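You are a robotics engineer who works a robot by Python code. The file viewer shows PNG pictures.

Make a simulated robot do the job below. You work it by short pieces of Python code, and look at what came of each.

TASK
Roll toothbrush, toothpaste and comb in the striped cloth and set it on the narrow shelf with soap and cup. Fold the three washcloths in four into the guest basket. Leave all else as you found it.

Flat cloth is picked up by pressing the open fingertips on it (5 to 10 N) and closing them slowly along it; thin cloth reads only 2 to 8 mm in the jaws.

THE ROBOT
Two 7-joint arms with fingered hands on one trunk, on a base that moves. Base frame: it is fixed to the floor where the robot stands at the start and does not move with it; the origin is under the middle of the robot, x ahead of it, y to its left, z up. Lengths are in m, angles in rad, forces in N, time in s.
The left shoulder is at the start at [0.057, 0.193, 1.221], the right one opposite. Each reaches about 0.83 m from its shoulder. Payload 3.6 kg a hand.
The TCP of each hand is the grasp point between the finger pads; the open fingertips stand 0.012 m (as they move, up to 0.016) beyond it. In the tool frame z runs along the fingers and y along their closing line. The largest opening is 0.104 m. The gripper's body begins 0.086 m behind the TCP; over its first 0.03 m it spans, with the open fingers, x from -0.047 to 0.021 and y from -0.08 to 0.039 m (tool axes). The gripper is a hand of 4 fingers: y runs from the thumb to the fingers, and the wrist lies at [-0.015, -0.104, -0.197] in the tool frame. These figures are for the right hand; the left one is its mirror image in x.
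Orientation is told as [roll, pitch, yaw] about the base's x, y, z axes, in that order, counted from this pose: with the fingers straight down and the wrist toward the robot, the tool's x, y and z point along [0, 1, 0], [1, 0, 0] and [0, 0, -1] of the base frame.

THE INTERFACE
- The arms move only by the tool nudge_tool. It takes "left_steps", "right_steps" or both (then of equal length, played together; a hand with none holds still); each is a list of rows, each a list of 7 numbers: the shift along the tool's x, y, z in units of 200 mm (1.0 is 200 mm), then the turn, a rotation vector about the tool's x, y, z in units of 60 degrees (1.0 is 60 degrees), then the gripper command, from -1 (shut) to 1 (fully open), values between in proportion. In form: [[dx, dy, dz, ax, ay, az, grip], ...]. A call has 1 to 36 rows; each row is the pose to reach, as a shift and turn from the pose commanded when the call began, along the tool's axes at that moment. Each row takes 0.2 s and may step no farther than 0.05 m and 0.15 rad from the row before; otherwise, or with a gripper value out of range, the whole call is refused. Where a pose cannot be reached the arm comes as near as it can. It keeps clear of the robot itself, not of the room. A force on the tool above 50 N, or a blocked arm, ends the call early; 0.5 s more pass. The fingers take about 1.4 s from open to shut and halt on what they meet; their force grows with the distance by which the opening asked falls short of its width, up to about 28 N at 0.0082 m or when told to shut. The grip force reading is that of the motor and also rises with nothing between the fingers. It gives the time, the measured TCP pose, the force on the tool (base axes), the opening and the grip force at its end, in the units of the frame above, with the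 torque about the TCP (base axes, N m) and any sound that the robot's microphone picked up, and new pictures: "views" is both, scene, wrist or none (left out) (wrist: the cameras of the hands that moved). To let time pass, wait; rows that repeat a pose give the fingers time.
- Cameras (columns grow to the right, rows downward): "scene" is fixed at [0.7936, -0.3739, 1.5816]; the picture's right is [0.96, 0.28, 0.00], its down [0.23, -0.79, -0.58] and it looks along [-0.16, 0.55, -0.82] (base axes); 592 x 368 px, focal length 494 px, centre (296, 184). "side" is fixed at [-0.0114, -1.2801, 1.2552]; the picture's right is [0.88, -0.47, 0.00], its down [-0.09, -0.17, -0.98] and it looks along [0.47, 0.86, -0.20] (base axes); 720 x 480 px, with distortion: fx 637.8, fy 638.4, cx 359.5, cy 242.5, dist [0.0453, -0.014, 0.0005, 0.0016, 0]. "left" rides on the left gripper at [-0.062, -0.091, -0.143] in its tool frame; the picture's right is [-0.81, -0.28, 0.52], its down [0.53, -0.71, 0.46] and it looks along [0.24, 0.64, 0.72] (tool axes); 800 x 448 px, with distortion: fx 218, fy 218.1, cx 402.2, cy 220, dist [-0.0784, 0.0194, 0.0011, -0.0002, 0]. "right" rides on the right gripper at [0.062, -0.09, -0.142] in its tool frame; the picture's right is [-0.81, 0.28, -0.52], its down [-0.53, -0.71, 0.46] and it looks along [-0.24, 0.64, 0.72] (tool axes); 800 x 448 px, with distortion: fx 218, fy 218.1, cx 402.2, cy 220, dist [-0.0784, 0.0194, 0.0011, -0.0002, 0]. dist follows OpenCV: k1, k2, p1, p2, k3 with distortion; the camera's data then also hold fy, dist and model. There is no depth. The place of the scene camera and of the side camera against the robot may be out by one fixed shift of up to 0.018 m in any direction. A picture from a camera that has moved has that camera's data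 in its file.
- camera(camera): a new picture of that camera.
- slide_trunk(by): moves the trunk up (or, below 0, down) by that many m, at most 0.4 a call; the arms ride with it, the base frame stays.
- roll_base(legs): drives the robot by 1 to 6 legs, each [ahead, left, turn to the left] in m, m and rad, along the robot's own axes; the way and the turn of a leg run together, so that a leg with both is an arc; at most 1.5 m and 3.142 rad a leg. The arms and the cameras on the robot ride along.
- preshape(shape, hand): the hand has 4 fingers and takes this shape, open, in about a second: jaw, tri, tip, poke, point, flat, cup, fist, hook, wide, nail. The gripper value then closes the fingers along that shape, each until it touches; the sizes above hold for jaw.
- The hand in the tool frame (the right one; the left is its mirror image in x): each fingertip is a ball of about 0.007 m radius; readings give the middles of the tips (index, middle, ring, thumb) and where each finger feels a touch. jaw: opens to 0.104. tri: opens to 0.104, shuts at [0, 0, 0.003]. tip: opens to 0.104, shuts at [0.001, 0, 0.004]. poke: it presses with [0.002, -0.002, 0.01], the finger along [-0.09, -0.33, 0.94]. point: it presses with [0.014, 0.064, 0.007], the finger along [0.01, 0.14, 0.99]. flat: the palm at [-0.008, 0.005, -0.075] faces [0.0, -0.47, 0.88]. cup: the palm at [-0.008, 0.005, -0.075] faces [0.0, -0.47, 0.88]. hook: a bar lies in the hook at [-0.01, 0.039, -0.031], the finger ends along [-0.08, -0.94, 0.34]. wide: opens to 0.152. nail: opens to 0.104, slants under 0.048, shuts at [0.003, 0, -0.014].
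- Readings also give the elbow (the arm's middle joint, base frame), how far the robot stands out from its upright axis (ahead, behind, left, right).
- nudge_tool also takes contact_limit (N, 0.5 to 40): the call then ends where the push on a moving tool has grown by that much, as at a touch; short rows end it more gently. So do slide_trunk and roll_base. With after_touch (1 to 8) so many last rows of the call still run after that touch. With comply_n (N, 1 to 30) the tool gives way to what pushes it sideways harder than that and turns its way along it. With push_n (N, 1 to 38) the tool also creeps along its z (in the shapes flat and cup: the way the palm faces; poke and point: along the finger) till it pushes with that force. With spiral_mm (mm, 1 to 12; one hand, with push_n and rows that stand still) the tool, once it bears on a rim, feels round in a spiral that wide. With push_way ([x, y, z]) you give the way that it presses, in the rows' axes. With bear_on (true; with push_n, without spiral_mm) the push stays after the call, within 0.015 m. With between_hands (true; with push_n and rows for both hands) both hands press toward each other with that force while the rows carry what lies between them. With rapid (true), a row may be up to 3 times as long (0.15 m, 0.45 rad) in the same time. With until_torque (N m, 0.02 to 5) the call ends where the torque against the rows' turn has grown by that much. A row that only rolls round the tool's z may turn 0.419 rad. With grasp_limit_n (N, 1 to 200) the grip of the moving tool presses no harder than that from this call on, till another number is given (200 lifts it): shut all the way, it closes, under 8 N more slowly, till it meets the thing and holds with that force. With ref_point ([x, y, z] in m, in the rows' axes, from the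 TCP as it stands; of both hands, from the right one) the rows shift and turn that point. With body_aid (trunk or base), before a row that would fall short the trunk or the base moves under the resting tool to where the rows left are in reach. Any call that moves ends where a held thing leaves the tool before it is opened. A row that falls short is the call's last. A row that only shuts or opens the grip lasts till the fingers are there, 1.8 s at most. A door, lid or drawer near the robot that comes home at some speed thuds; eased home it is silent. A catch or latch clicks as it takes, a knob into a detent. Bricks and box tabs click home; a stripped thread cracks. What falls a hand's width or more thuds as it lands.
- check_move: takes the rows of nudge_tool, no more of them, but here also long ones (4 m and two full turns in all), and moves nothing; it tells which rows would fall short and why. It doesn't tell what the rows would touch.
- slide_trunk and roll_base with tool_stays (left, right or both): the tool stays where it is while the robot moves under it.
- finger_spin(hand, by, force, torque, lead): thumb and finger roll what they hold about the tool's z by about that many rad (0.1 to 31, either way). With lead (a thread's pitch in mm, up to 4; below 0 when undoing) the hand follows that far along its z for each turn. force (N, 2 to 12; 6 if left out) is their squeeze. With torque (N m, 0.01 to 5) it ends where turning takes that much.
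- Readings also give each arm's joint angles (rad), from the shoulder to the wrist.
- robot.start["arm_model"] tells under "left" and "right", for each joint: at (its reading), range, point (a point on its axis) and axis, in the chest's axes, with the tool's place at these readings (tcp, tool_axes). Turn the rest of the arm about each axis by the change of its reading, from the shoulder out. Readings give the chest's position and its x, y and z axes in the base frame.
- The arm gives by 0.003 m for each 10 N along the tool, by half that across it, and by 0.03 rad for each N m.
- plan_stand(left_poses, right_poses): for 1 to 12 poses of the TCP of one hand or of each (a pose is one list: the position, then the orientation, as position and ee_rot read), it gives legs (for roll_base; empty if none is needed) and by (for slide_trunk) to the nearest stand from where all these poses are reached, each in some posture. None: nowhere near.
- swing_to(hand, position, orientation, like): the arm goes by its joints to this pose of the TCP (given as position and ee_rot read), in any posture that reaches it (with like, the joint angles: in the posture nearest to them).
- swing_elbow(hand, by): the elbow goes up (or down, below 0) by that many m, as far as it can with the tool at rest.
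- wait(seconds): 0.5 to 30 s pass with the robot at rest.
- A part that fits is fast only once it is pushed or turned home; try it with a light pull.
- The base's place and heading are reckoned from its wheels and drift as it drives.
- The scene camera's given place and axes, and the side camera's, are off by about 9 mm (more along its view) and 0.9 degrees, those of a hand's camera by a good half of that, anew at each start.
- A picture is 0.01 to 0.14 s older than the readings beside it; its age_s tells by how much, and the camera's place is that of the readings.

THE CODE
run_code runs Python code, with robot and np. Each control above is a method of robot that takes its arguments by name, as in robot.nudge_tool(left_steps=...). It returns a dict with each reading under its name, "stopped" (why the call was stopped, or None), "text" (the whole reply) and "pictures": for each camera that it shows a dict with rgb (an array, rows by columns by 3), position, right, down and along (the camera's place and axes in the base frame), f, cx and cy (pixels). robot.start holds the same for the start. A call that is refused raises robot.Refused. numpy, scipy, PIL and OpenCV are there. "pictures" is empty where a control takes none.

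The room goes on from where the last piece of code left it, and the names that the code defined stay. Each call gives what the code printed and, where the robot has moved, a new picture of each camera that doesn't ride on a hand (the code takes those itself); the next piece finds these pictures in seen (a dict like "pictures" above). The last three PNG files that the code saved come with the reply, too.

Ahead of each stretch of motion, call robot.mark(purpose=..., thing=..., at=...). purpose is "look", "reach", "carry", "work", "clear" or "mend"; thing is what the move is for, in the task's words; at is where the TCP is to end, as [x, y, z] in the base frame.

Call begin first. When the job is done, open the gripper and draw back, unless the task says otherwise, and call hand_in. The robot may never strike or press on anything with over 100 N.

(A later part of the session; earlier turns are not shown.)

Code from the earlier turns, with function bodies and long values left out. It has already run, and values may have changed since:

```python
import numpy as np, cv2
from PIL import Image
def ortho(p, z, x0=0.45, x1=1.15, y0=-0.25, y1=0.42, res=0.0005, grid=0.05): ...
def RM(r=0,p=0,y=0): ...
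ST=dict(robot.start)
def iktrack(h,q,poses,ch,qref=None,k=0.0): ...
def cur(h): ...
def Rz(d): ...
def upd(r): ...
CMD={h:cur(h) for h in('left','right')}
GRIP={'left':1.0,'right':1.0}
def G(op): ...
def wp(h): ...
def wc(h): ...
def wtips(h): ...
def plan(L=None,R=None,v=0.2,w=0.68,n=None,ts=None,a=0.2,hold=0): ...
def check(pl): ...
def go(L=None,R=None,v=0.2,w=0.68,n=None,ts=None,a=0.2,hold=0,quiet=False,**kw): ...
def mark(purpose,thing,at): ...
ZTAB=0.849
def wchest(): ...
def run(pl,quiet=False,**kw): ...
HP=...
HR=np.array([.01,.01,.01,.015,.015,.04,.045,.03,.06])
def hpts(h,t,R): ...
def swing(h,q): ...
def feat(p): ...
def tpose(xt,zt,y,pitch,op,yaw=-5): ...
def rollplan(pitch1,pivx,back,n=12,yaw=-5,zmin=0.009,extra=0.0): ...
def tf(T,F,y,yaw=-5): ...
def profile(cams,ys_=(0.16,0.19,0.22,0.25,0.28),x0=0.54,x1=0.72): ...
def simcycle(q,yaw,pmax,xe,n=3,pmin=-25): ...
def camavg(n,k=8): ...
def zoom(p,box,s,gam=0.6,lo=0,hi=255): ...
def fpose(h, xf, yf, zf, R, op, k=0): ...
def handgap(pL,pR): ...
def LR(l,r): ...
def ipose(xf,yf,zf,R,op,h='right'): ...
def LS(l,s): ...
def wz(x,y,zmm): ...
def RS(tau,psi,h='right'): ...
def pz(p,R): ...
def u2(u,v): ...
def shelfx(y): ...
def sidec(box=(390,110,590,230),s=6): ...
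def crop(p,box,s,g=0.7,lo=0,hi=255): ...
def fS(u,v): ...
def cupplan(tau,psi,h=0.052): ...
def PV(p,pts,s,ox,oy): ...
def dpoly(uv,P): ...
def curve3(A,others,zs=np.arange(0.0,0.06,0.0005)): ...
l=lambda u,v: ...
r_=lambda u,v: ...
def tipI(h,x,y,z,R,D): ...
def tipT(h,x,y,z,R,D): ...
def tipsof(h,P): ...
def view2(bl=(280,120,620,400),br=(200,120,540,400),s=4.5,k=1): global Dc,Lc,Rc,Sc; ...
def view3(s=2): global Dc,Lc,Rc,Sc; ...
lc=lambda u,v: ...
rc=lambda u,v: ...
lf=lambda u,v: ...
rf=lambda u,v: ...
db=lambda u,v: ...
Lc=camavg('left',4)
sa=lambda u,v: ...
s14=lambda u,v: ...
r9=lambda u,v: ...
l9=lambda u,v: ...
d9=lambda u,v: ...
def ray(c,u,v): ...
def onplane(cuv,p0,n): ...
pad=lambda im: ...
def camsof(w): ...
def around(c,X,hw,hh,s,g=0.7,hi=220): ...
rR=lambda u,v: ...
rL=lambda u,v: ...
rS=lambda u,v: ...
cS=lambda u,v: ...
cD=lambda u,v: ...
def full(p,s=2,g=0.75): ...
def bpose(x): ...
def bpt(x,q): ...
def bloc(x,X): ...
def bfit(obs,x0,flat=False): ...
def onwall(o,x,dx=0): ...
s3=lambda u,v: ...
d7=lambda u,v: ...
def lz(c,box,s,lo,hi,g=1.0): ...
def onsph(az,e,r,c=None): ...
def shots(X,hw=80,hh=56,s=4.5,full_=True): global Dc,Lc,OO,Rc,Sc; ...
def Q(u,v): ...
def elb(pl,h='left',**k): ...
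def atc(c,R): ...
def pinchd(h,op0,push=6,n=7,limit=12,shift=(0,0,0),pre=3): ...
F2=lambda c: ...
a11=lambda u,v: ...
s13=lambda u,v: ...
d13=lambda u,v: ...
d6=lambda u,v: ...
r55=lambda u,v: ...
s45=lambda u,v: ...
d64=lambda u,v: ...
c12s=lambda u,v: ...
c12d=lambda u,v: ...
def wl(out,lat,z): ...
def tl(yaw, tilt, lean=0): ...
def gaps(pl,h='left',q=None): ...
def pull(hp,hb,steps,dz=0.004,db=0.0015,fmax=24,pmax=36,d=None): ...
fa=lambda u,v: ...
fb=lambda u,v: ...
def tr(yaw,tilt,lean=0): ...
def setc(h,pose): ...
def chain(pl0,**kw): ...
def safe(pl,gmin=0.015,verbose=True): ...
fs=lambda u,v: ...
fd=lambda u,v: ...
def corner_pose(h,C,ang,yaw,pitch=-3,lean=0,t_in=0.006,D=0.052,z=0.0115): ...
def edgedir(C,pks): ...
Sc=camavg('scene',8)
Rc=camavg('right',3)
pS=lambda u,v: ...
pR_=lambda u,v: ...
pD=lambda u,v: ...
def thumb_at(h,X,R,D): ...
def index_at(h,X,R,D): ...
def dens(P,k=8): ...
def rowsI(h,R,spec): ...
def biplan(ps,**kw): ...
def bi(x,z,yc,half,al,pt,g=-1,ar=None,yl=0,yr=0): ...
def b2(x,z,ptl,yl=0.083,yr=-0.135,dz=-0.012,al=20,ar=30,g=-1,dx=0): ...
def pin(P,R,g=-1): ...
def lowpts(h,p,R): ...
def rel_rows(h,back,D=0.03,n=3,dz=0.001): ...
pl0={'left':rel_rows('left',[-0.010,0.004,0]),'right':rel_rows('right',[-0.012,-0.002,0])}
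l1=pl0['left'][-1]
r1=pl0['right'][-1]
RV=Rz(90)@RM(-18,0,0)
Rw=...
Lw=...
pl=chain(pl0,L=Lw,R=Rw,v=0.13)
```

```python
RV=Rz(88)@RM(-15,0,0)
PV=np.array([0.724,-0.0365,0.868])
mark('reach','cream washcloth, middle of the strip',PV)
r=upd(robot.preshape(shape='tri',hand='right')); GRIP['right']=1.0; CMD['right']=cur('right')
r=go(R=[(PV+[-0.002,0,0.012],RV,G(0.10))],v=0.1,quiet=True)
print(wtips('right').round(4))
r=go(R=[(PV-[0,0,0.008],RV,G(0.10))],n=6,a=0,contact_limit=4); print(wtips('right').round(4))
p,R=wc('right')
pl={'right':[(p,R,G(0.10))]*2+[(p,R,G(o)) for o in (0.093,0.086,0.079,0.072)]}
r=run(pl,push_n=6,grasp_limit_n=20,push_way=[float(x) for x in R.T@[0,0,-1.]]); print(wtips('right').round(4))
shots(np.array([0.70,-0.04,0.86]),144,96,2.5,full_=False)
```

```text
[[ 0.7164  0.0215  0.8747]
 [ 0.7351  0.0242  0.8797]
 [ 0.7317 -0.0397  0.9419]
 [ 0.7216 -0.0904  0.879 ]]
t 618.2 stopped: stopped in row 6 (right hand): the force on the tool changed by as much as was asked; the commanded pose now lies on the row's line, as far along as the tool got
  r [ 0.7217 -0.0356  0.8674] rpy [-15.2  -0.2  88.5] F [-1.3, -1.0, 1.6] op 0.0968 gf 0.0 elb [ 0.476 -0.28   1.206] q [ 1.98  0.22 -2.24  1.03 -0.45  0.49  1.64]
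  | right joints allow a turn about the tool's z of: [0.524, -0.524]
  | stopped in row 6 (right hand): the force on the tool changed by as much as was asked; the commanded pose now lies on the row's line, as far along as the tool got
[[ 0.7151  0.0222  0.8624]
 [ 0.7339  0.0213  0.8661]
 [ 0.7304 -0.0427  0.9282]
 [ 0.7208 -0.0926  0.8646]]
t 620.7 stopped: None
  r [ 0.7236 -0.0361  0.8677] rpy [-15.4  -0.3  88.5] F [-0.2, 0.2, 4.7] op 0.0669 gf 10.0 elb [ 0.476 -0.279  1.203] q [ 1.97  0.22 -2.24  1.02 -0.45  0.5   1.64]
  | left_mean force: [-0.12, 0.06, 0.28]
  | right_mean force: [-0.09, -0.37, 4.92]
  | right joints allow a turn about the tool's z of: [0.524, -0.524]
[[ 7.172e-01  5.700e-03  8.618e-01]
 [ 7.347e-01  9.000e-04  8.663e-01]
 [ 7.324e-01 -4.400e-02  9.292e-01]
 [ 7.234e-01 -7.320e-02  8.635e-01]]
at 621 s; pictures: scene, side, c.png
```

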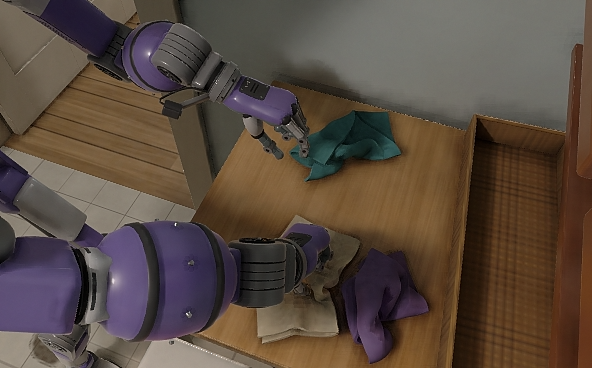

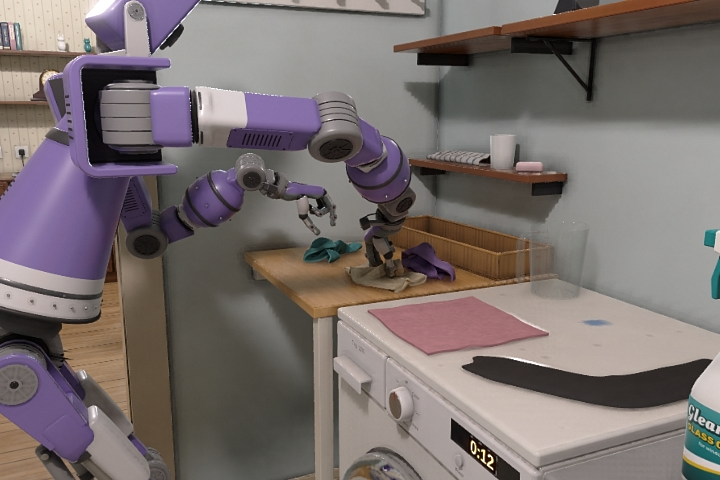

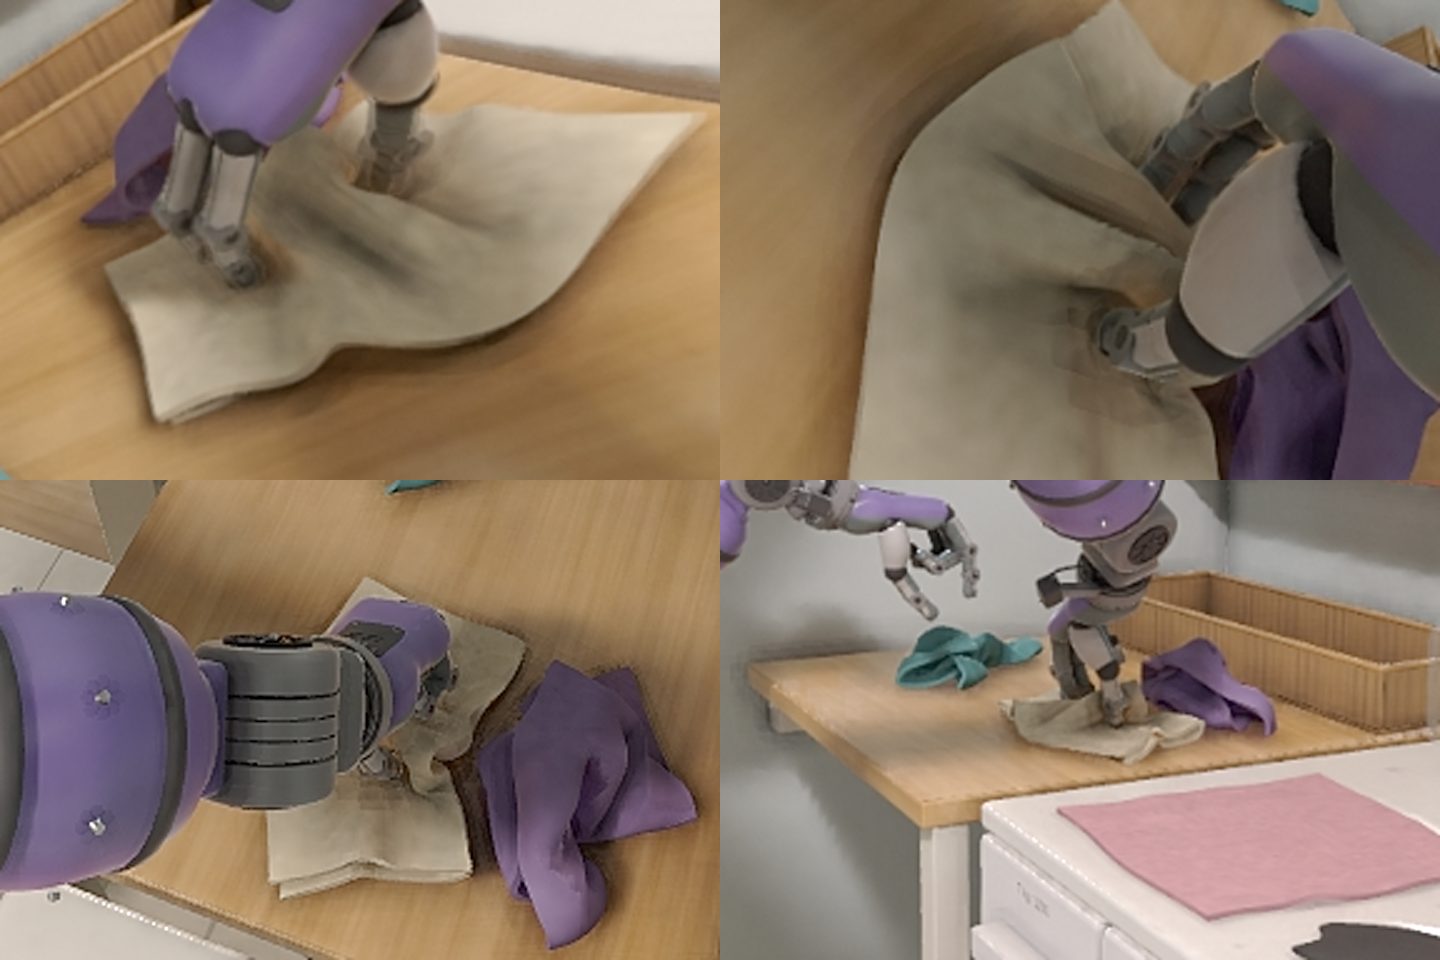

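```python
shots(np.array([0.715,-0.035,0.87]),72,48,5,full_=False)
Image.fromarray(np.vstack([lz(Lc,(470,150,680,290),5,40,200),lz(Rc,(240,150,450,290),5,30,170)])).save('a.png')
```

```text
at 621 s; pictures: c.png, a.png
```

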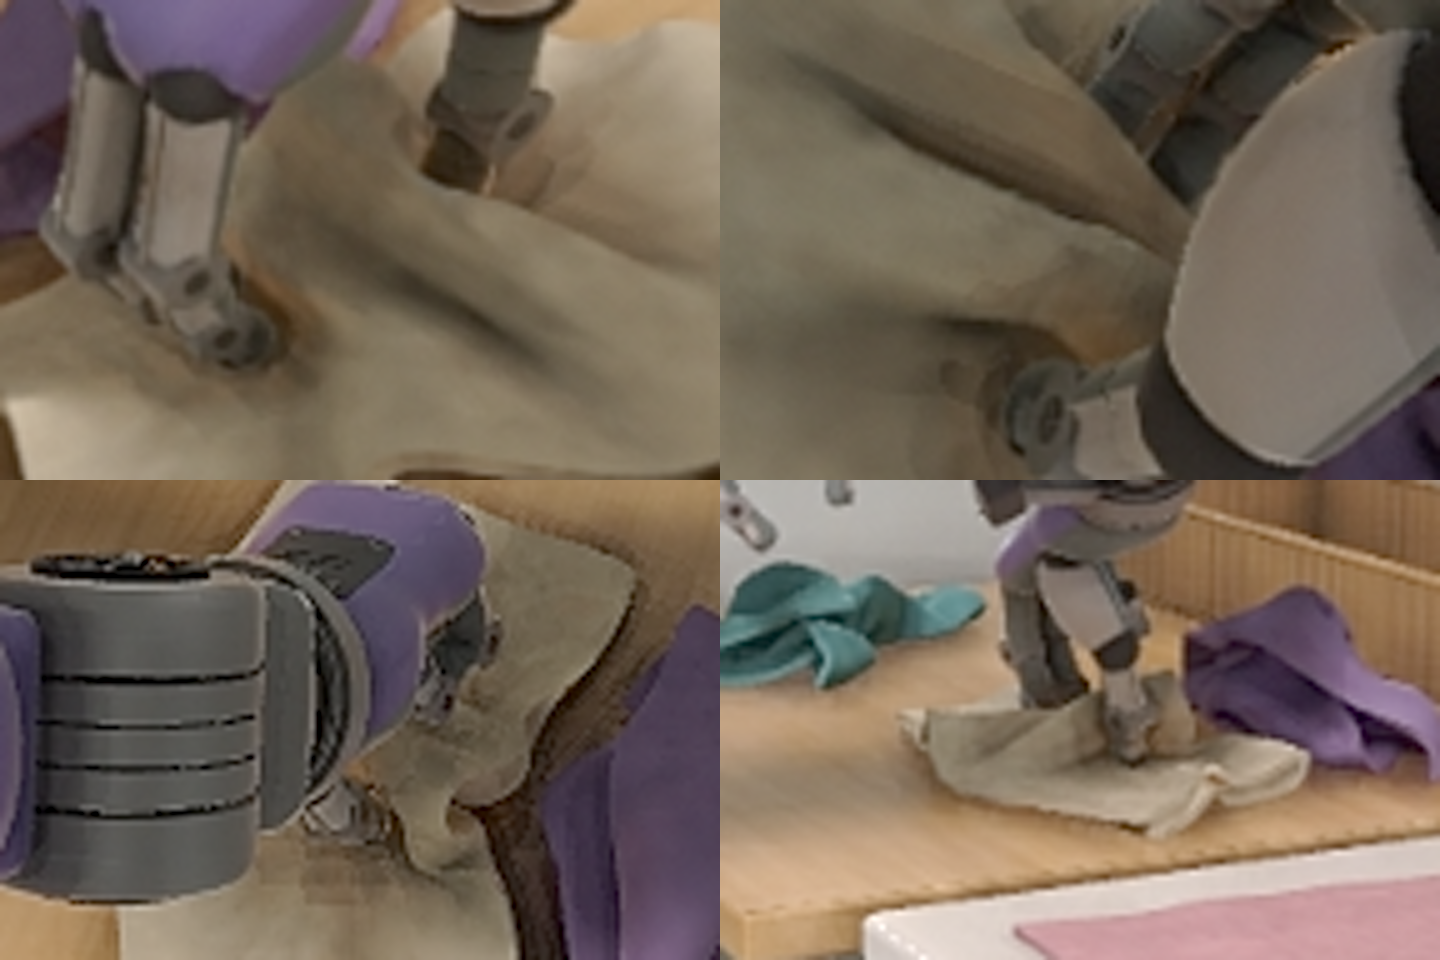

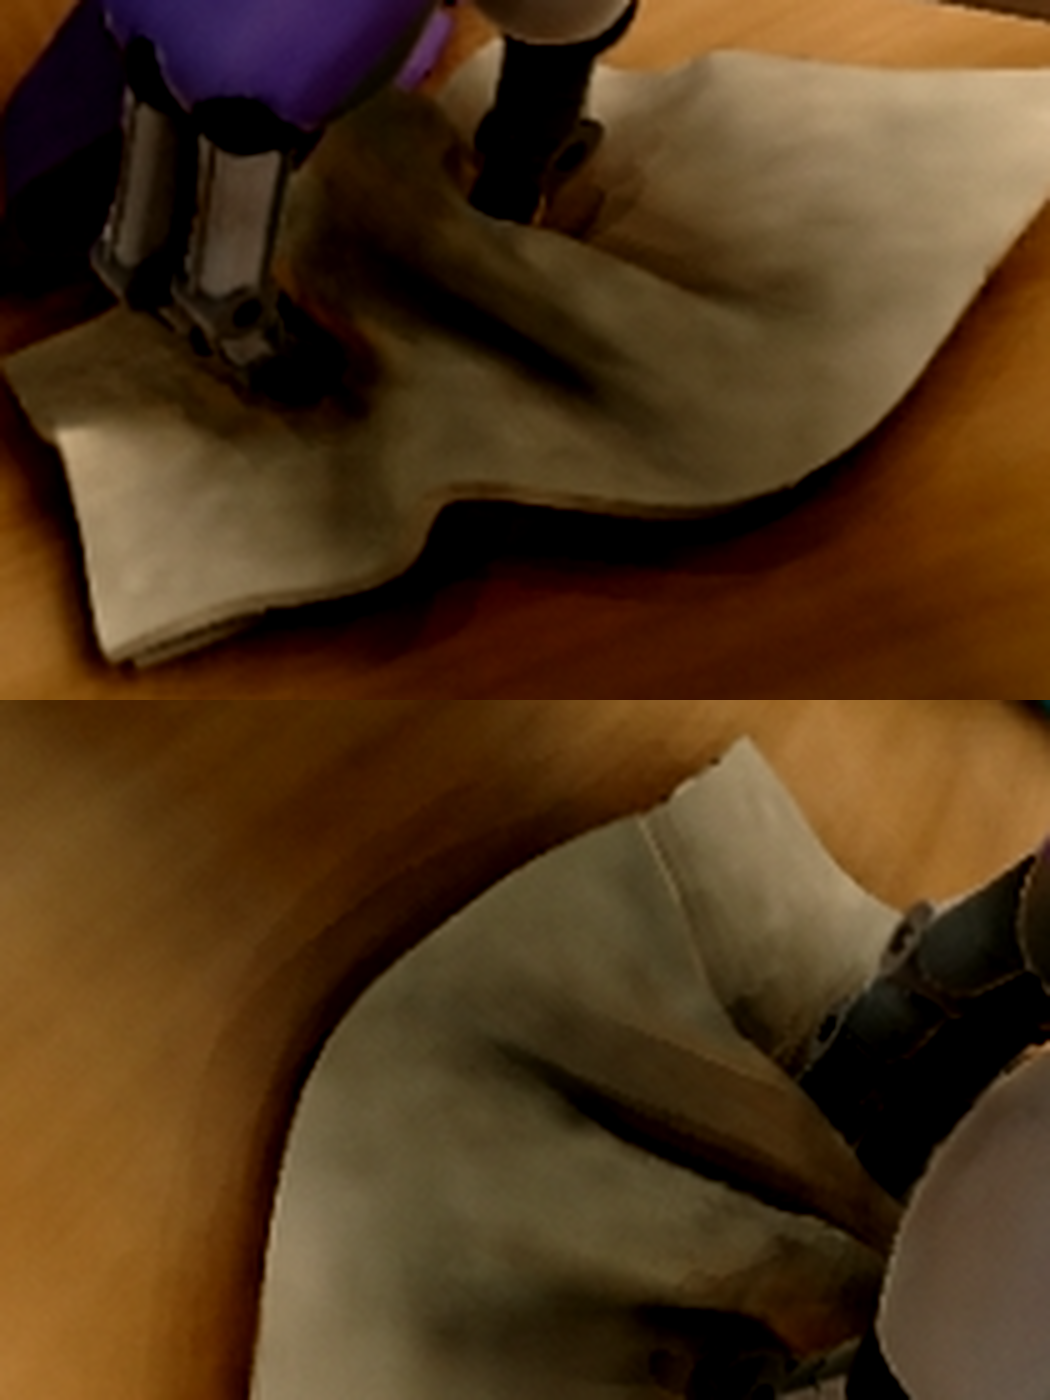

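```python
p,R=wc('right')
mark('mend','cream washcloth: flatten the strip again',p)
pl={'right':[(p,R,G(o)) for o in (0.079,0.086,0.093,0.099,0.102,0.102)]}
r=run(pl,push_n=4.5,push_way=[float(x) for x in R.T@[0,0,-1.]]); print(wtips('right').round(4))
shots(np.array([0.70,-0.04,0.86]),144,96,2.5,full_=False)
```

```text
t 633.5 stopped: None
  r [ 0.7238 -0.0365  0.8681] rpy [-15.2  -0.5  88.4] F [-0.7, -0.8, 4.6] op 0.093 gf 0.0 elb [ 0.472 -0.281  1.205] q [ 1.97  0.22 -2.24  1.02 -0.45  0.5   1.64]
  | left_mean force: [0.0, 0.01, -0.06]
  | right_mean force: [-0.1, 0.04, 4.62]
  | right joints allow a turn about the tool's z of: [0.524, -0.524]
[[ 0.7188  0.0153  0.8616]
 [ 0.7349  0.0215  0.867 ]
 [ 0.7333 -0.044   0.928 ]
 [ 0.7224 -0.0904  0.8654]]
at 635 s; pictures: scene, side, c.png
```

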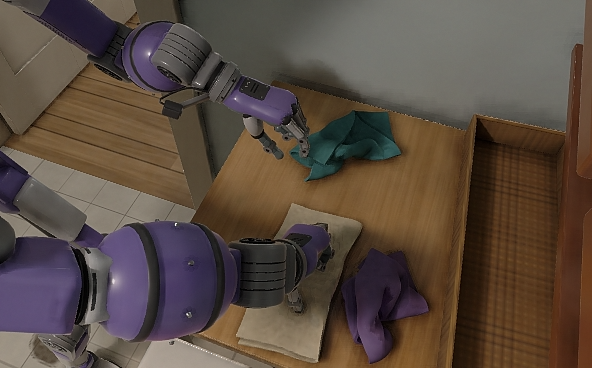

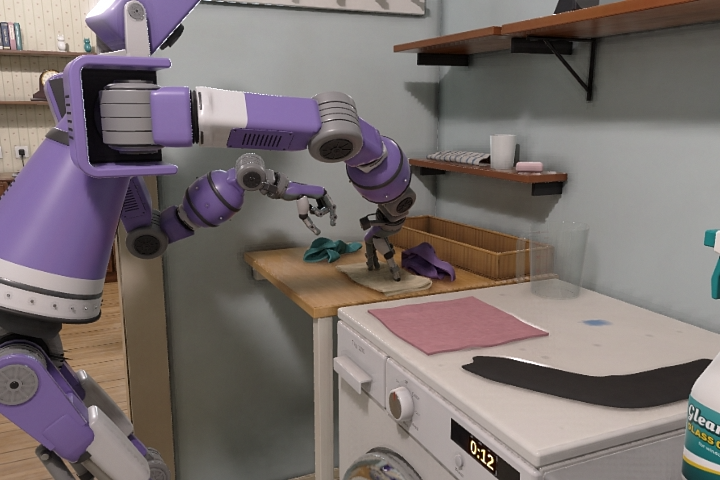

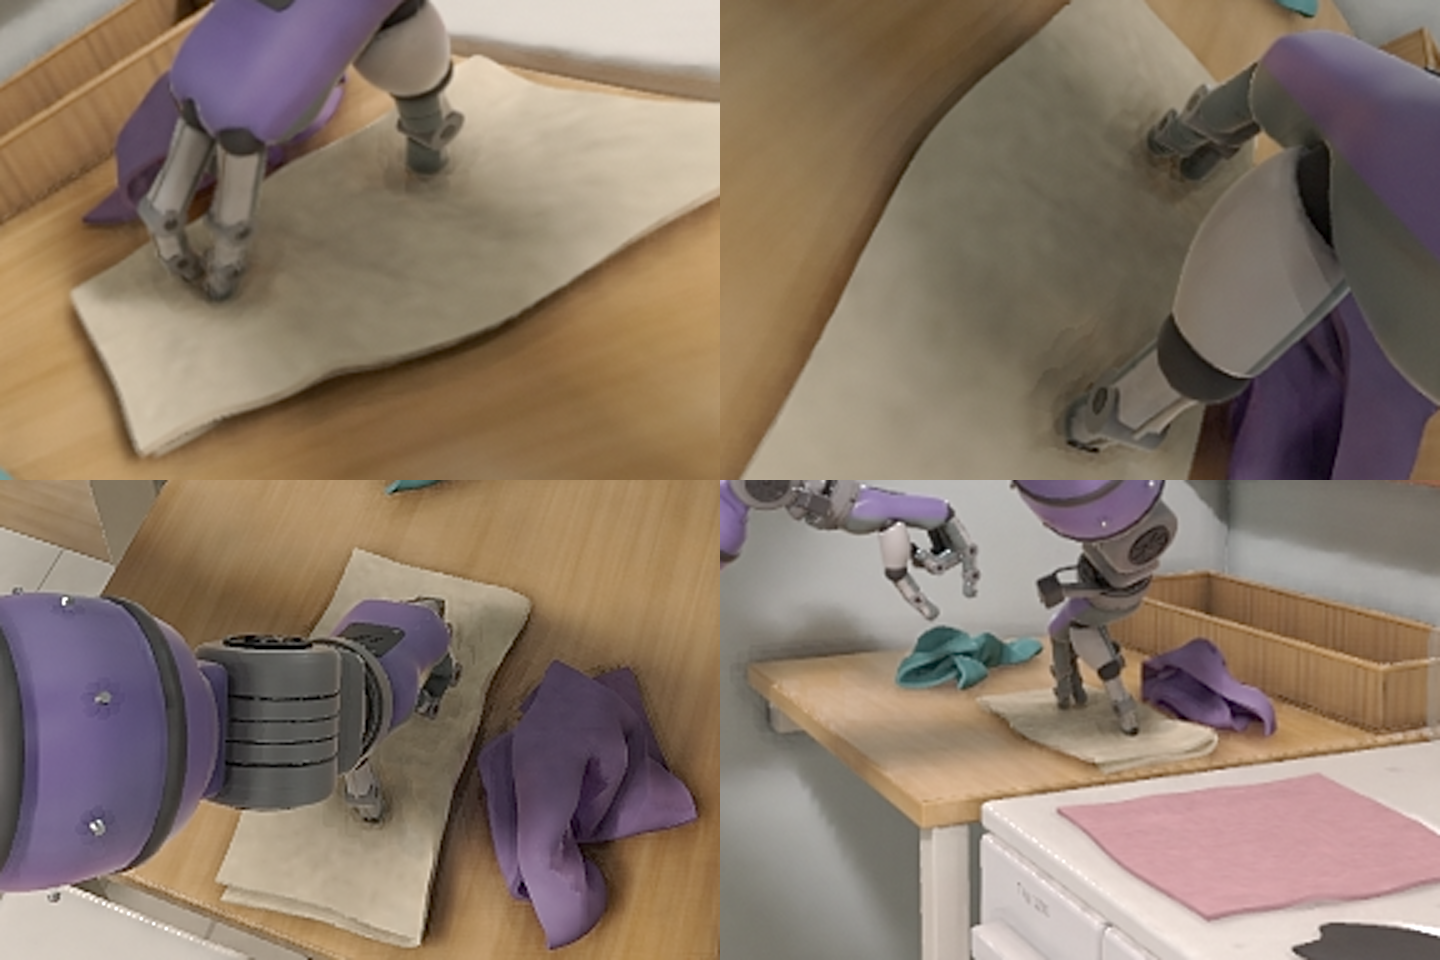

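```python
p,R=wc('right'); z=wp('right')[0][2]-0.0012; g=G(0.102)
print(p,wp('right')[0])
Rw=[(np.array([0.700,-0.022,z]),Rz(76)@RM(-13,0,0),g),(np.array([0.660,-0.020,z]),Rz(45)@RM(-8,0,0),g),(np.array([0.628,-0.032,z]),Rz(12)@RM(-2,0,0),g),(np.array([0.604,-0.040,z]),Rz(-4)@RM(0,0,0),g)]
l=wc('left')
Lw=[(l[0]+(np.array([0.70,0.185,0.975])-l[0])*s,RM(-2+6*s,-24,0),G(0.03)) for s in (0.3,0.65,0.9,1.0)]
pl=plan(L=Lw,R=Rw,v=0.07,w=0.5)
safe(pl); gaps(pl,'right'); check(pl)
```

```text
[ 0.72199058 -0.03556003  0.86621241] [ 0.72377224 -0.03654543  0.8681    ]
rows 23 handgap mm [103 102 100  99  99 102 105  96  86  77  70  63  58  55  52  51  49  49
  48  49  49  50  50]
  left err 0.0000 q4 1.97..2.16 q6 -1.23..-1.21 elbow end [0.293 0.291 0.974] zmin 0.946 wall gap elbow 0.041 wrist 0.135
  right err 0.0002 q4 1.04..1.82 q6 -1.28..0.48 elbow end [ 0.467 -0.309  1.186] zmin 1.186 
  safe: True
  elb [599 599 597 593 586 577 569 568 604 615 620 624 627 629 631 632 632 631
 630 630 629 629 629]
  wr  [449 447 442 436 430 426 422 417 413 408 403 398 395 392 389 386 383 379
 376 374 372 371 370]
  qmin [ 1.89  0.1  -2.57  1.04 -0.6  -1.28  0.68] qmax [ 2.21  0.34 -2.    1.82  1.23  0.48  2.41] err 0.0002
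check 23 rows: right hand would fall short: row 13, 14, 15, 16, 17, 18, 19, 20, 21, 22, 23 (row 13: joint 5, 7 at its end (1 is at the shoulder); short by 0.006 m and 0.105 rad; another posture of the arm reaches the last pose; with body_aid the robot looks for a place from which the rows are in reach)
at 637 s; pictures: scene, side
```

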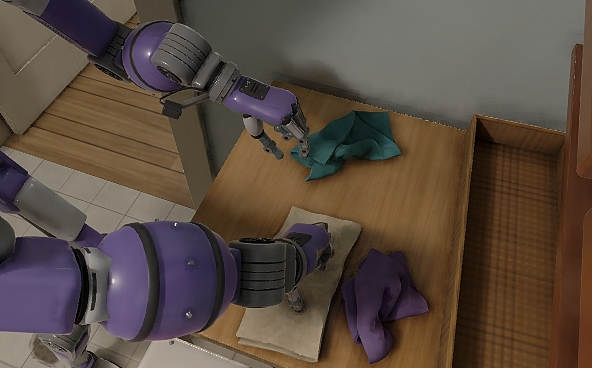

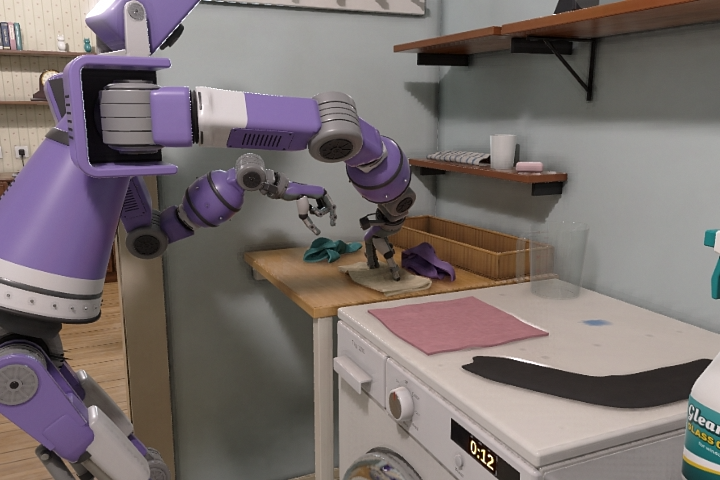

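```python
def rotpath(leans,yaws=(80,55,20,-4)):
    P=[(0.700,-0.022),(0.665,-0.020),(0.630,-0.032),(0.604,-0.040)]
    return [(np.array([x,y,z]),Rz(yw)@RM(le,0,0),g) for (x,y),yw,le in zip(P,yaws,leans)]
for leans in [(-22,-22,-10,0),(-26,-28,-14,0),(-30,-34,-16,0),(-22,-16,0,10),(-26,-20,0,10)]:
    pl=plan(R=rotpath(leans),v=0.07,w=0.5)
    out=iktrack('right',ST['right_joint angles'],[(p,R) for p,R,g_ in pl['right']],wchest(),None,0.0)
    q=np.array([x[0] for x in out]); print(leans,q[:,5].round(2)[:14],q[-1].round(2)); check(pl)
```

```text
(-22, -22, -10, 0) [ 0.47  0.41  0.32  0.19  0.06 -0.04 -0.15 -0.25 -0.35 -0.44 -0.52 -0.59
 -0.64 -0.68] [ 2.17  0.14 -2.35  1.82  0.83 -1.03  2.15]
check 25 rows: every row is in reach
(-26, -28, -14, 0) [ 0.47  0.42  0.33  0.21  0.06 -0.08 -0.17 -0.27 -0.38 -0.48 -0.57 -0.65
 -0.7  -0.74] [ 2.17  0.14 -2.35  1.82  0.83 -1.03  2.15]
check 27 rows: every row is in reach
(-30, -34, -16, 0) [ 0.47  0.43  0.34  0.23  0.09 -0.07 -0.19 -0.29 -0.4  -0.51 -0.61 -0.7
 -0.77 -0.82] [ 2.14  0.17 -2.31  1.82  0.82 -1.06  2.12]
check 29 rows: every row is in reach
(-22, -16, 0, 10) [ 0.47  0.42  0.32  0.2   0.08 -0.02 -0.1  -0.17 -0.23 -0.29 -0.34 -0.38
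 -0.42 -0.46] [ 2.12  0.29 -2.3   1.88  0.64 -0.96  2.24]
check 26 rows: every row is in reach
(-26, -20, 0, 10) [ 0.47  0.41  0.32  0.19  0.04 -0.08 -0.15 -0.22 -0.29 -0.35 -0.4  -0.44
 -0.47 -0.49] [ 2.12  0.28 -2.31  1.88  0.64 -0.95  2.25]
check 27 rows: every row is in reach
at 640 s; pictures: scene, side
```

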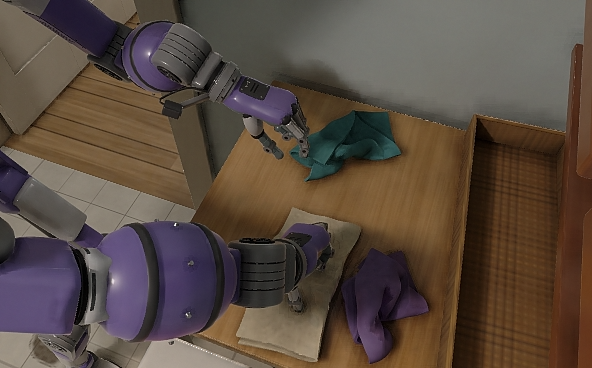

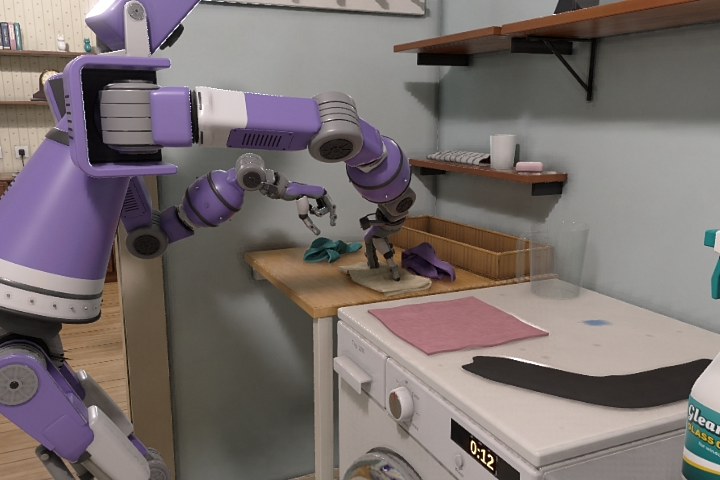

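```python
Rw=rotpath((-25,-25,-12,0))
Lw=[(l[0]+(np.array([0.70,0.185,0.975])-l[0])*s,RM(-2+6*s,-24,0),G(0.03)) for s in (0.3,0.65,0.9,1.0)]
pl=plan(L=Lw,R=Rw,v=0.07,w=0.5)
if safe(pl) and check(pl):
    mark('work','cream washcloth: turn the strip and slide its end over the edge',Rw[-1][0])
    r=run(pl); print(wtips('right').round(4))
    shots(np.array([0.60,-0.03,0.86]),144,96,2.5,full_=False)
    Image.fromarray(np.hstack([ortho(c,ZTAB+0.008,0.44,0.80,-0.17,0.12,0.0005) for c in (Sc,Rc)])).save('a.png')
```

```text
rows 26 handgap mm [103 102 101  99  98  99 101  94  81  70  61  55  52  51  51  53  52  50
  48  47  47  48  48  49  50  50]
  left err 0.0000 q4 1.97..2.16 q6 -1.23..-1.21 elbow end [0.293 0.291 0.974] zmin 0.946 wall gap elbow 0.041 wrist 0.135
  right err 0.0002 q4 1.05..1.82 q6 -1.03..0.47 elbow end [ 0.474 -0.255  1.264] zmin 1.206 
  safe: True
check 26 rows: every row is in reach
t 648.0 stopped: None
  l [0.7005 0.1854 0.9747] rpy [  3.6 -23.9   0.1] F [0.0, -0.1, -1.0] op 0.0305 gf 0.0 elb [0.293 0.29  0.977] q [ 0.79  0.49 -0.27  1.97  0.16 -1.2   0.42]
  r [ 0.6056 -0.0406  0.8676] rpy [-0.2 -0.2 -4.2] F [0.7, 0.1, 3.2] op 0.0967 gf 0.0 elb [ 0.464 -0.309  1.185] q [ 1.88  0.33 -1.99  1.81  0.69 -1.28  1.86]
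  | left joints allow a turn about the tool's z of: [3.665, -1.047]
  | right joints allow a turn about the tool's z of: [2.094, -1.047]
[[ 0.6554 -0.0366  0.8624]
 [ 0.6631 -0.0536  0.8639]
 [ 0.5969 -0.0649  0.923 ]
 [ 0.5469 -0.0365  0.866 ]]
at 648 s; pictures: scene, side, c.png, a.png
```

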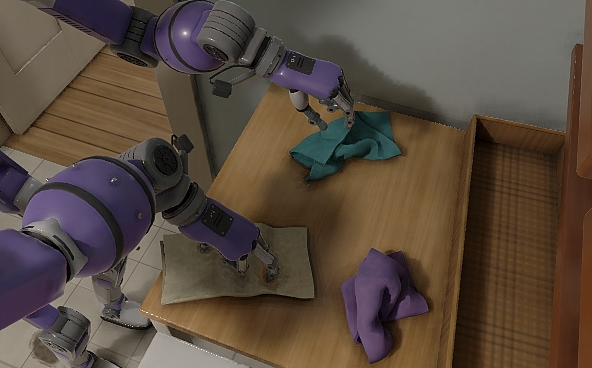

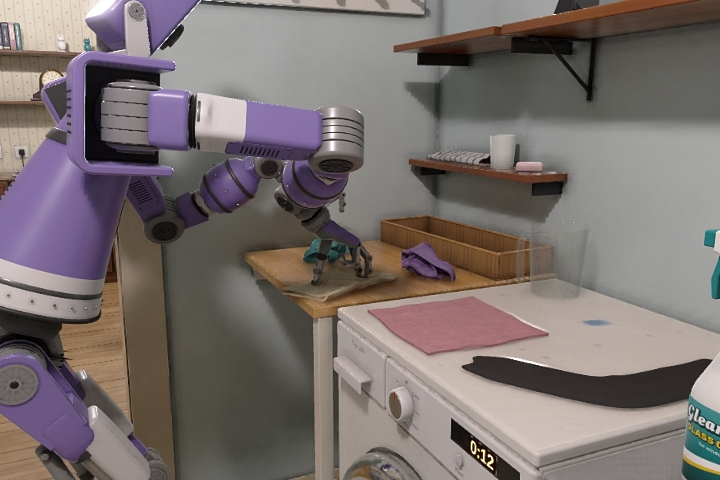

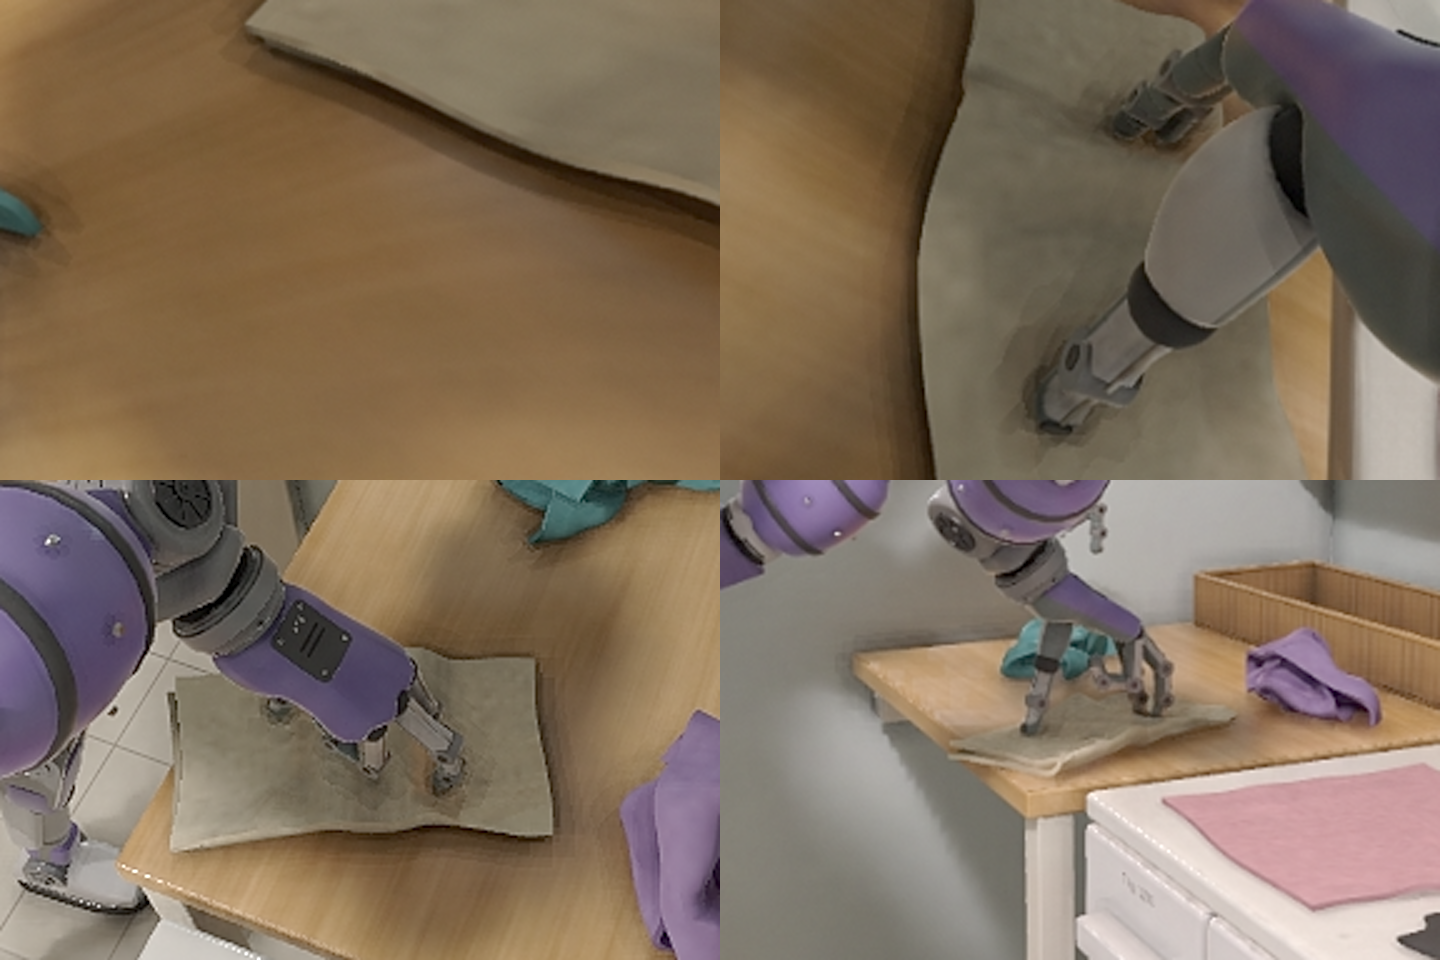

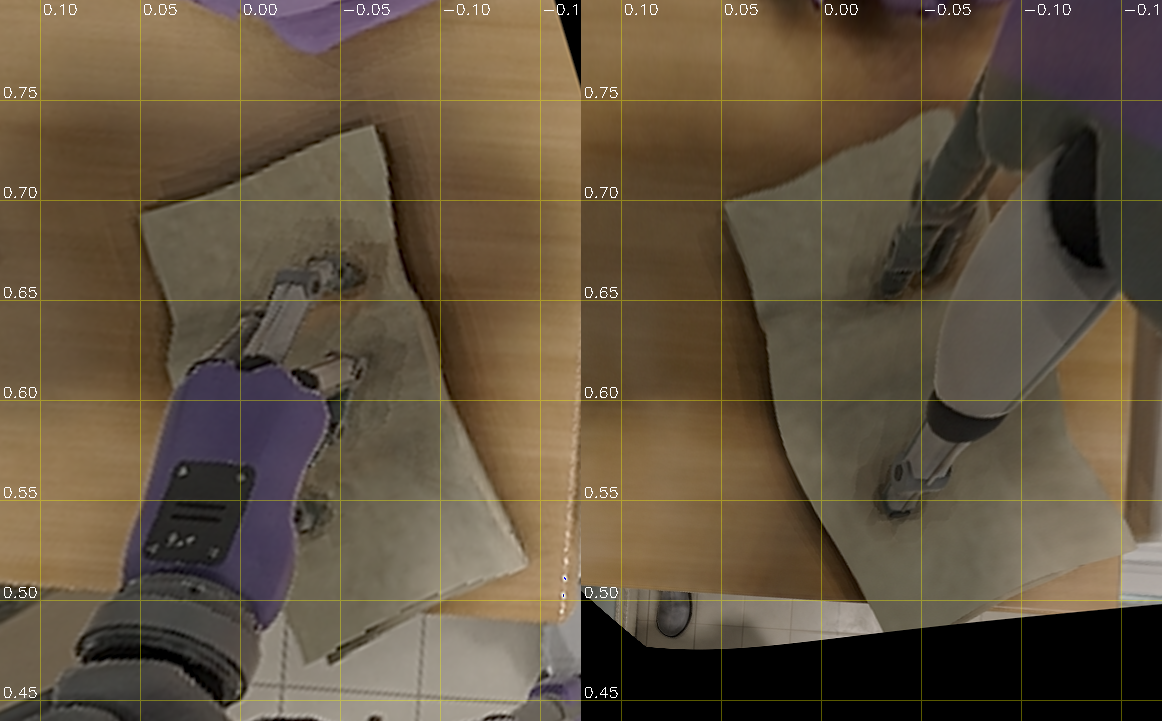

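```python
RE=RM(0,-34,18)
p,R=wc('right')
W=[(p+[-0.004,-0.002,0.018],RM(0,-2,-2),G(0.095)),index_at('right',np.array([0.555,-0.064,0.905]),RM(0,-18,9),0.078),index_at('right',np.array([0.517,-0.079,0.892]),RM(0,-31,17),0.062),index_at('right',np.array([0.516,-0.080,0.875]),RE,0.058)]
pl=plan(R=W,v=0.1)
th=np.array([x[0]+x[1]@[0,-((x[2]+1)*0.052+0.0145)/2,0.003] for x in pl['right']]); print(th.round(3).tolist())
if safe(pl) and check(pl):
    mark('reach','cream washcloth, near end of the strip',W[-1][0])
    r=run(pl); print(wtips('right').round(4))
    shots(np.array([0.51,-0.08,0.86]),72,48,5,full_=False)
    Image.fromarray(np.hstack([ortho(c,ZTAB+0.008,0.44,0.80,-0.17,0.12,0.0005) for c in (Sc,Rc)])).save('a.png')
```

```text
[[0.546, -0.036, 0.865], [0.546, -0.037, 0.87], [0.546, -0.038, 0.877], [0.545, -0.041, 0.881], [0.537, -0.046, 0.882], [0.525, -0.053, 0.883], [0.511, -0.06, 0.883], [0.497, -0.067, 0.883], [0.486, -0.074, 0.882], [0.48, -0.079, 0.881], [0.474, -0.084, 0.879], [0.47, -0.089, 0.874], [0.467, -0.093, 0.869], [0.466, -0.095, 0.863], [0.467, -0.096, 0.857], [0.468, -0.096, 0.85], [0.47, -0.096, 0.845], [0.47, -0.096, 0.843]]
rows 18 handgap mm [ 51  50  51  57  71  92 117 144 154 163 174 182 187 193 197 201 204 205]
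  right err 0.0001 q4 1.83..2.40 q6 -1.65..-1.28 elbow end [ 0.433 -0.368  1.131] zmin 1.131 
  safe: True
check 18 rows: every row is in reach
t 651.9 stopped: None
  r [ 0.4924 -0.09    0.8627] rpy [ -0.2 -33.7  17.9] F [-0.3, -0.1, 0.1] op 0.0437 gf 0.0 elb [ 0.395 -0.406  1.1  ] q [ 1.56  0.65 -2.29  2.28 -0.61 -1.53  1.97]
  | right joints allow a turn about the tool's z of: [1.92, -1.745]
[[ 0.5145 -0.0744  0.875 ]
 [ 0.5207 -0.0902  0.8758]
 [ 0.4654 -0.1249  0.905 ]
 [ 0.471  -0.0974  0.844 ]]
at 652 s; pictures: scene, side, c.png, a.png
```

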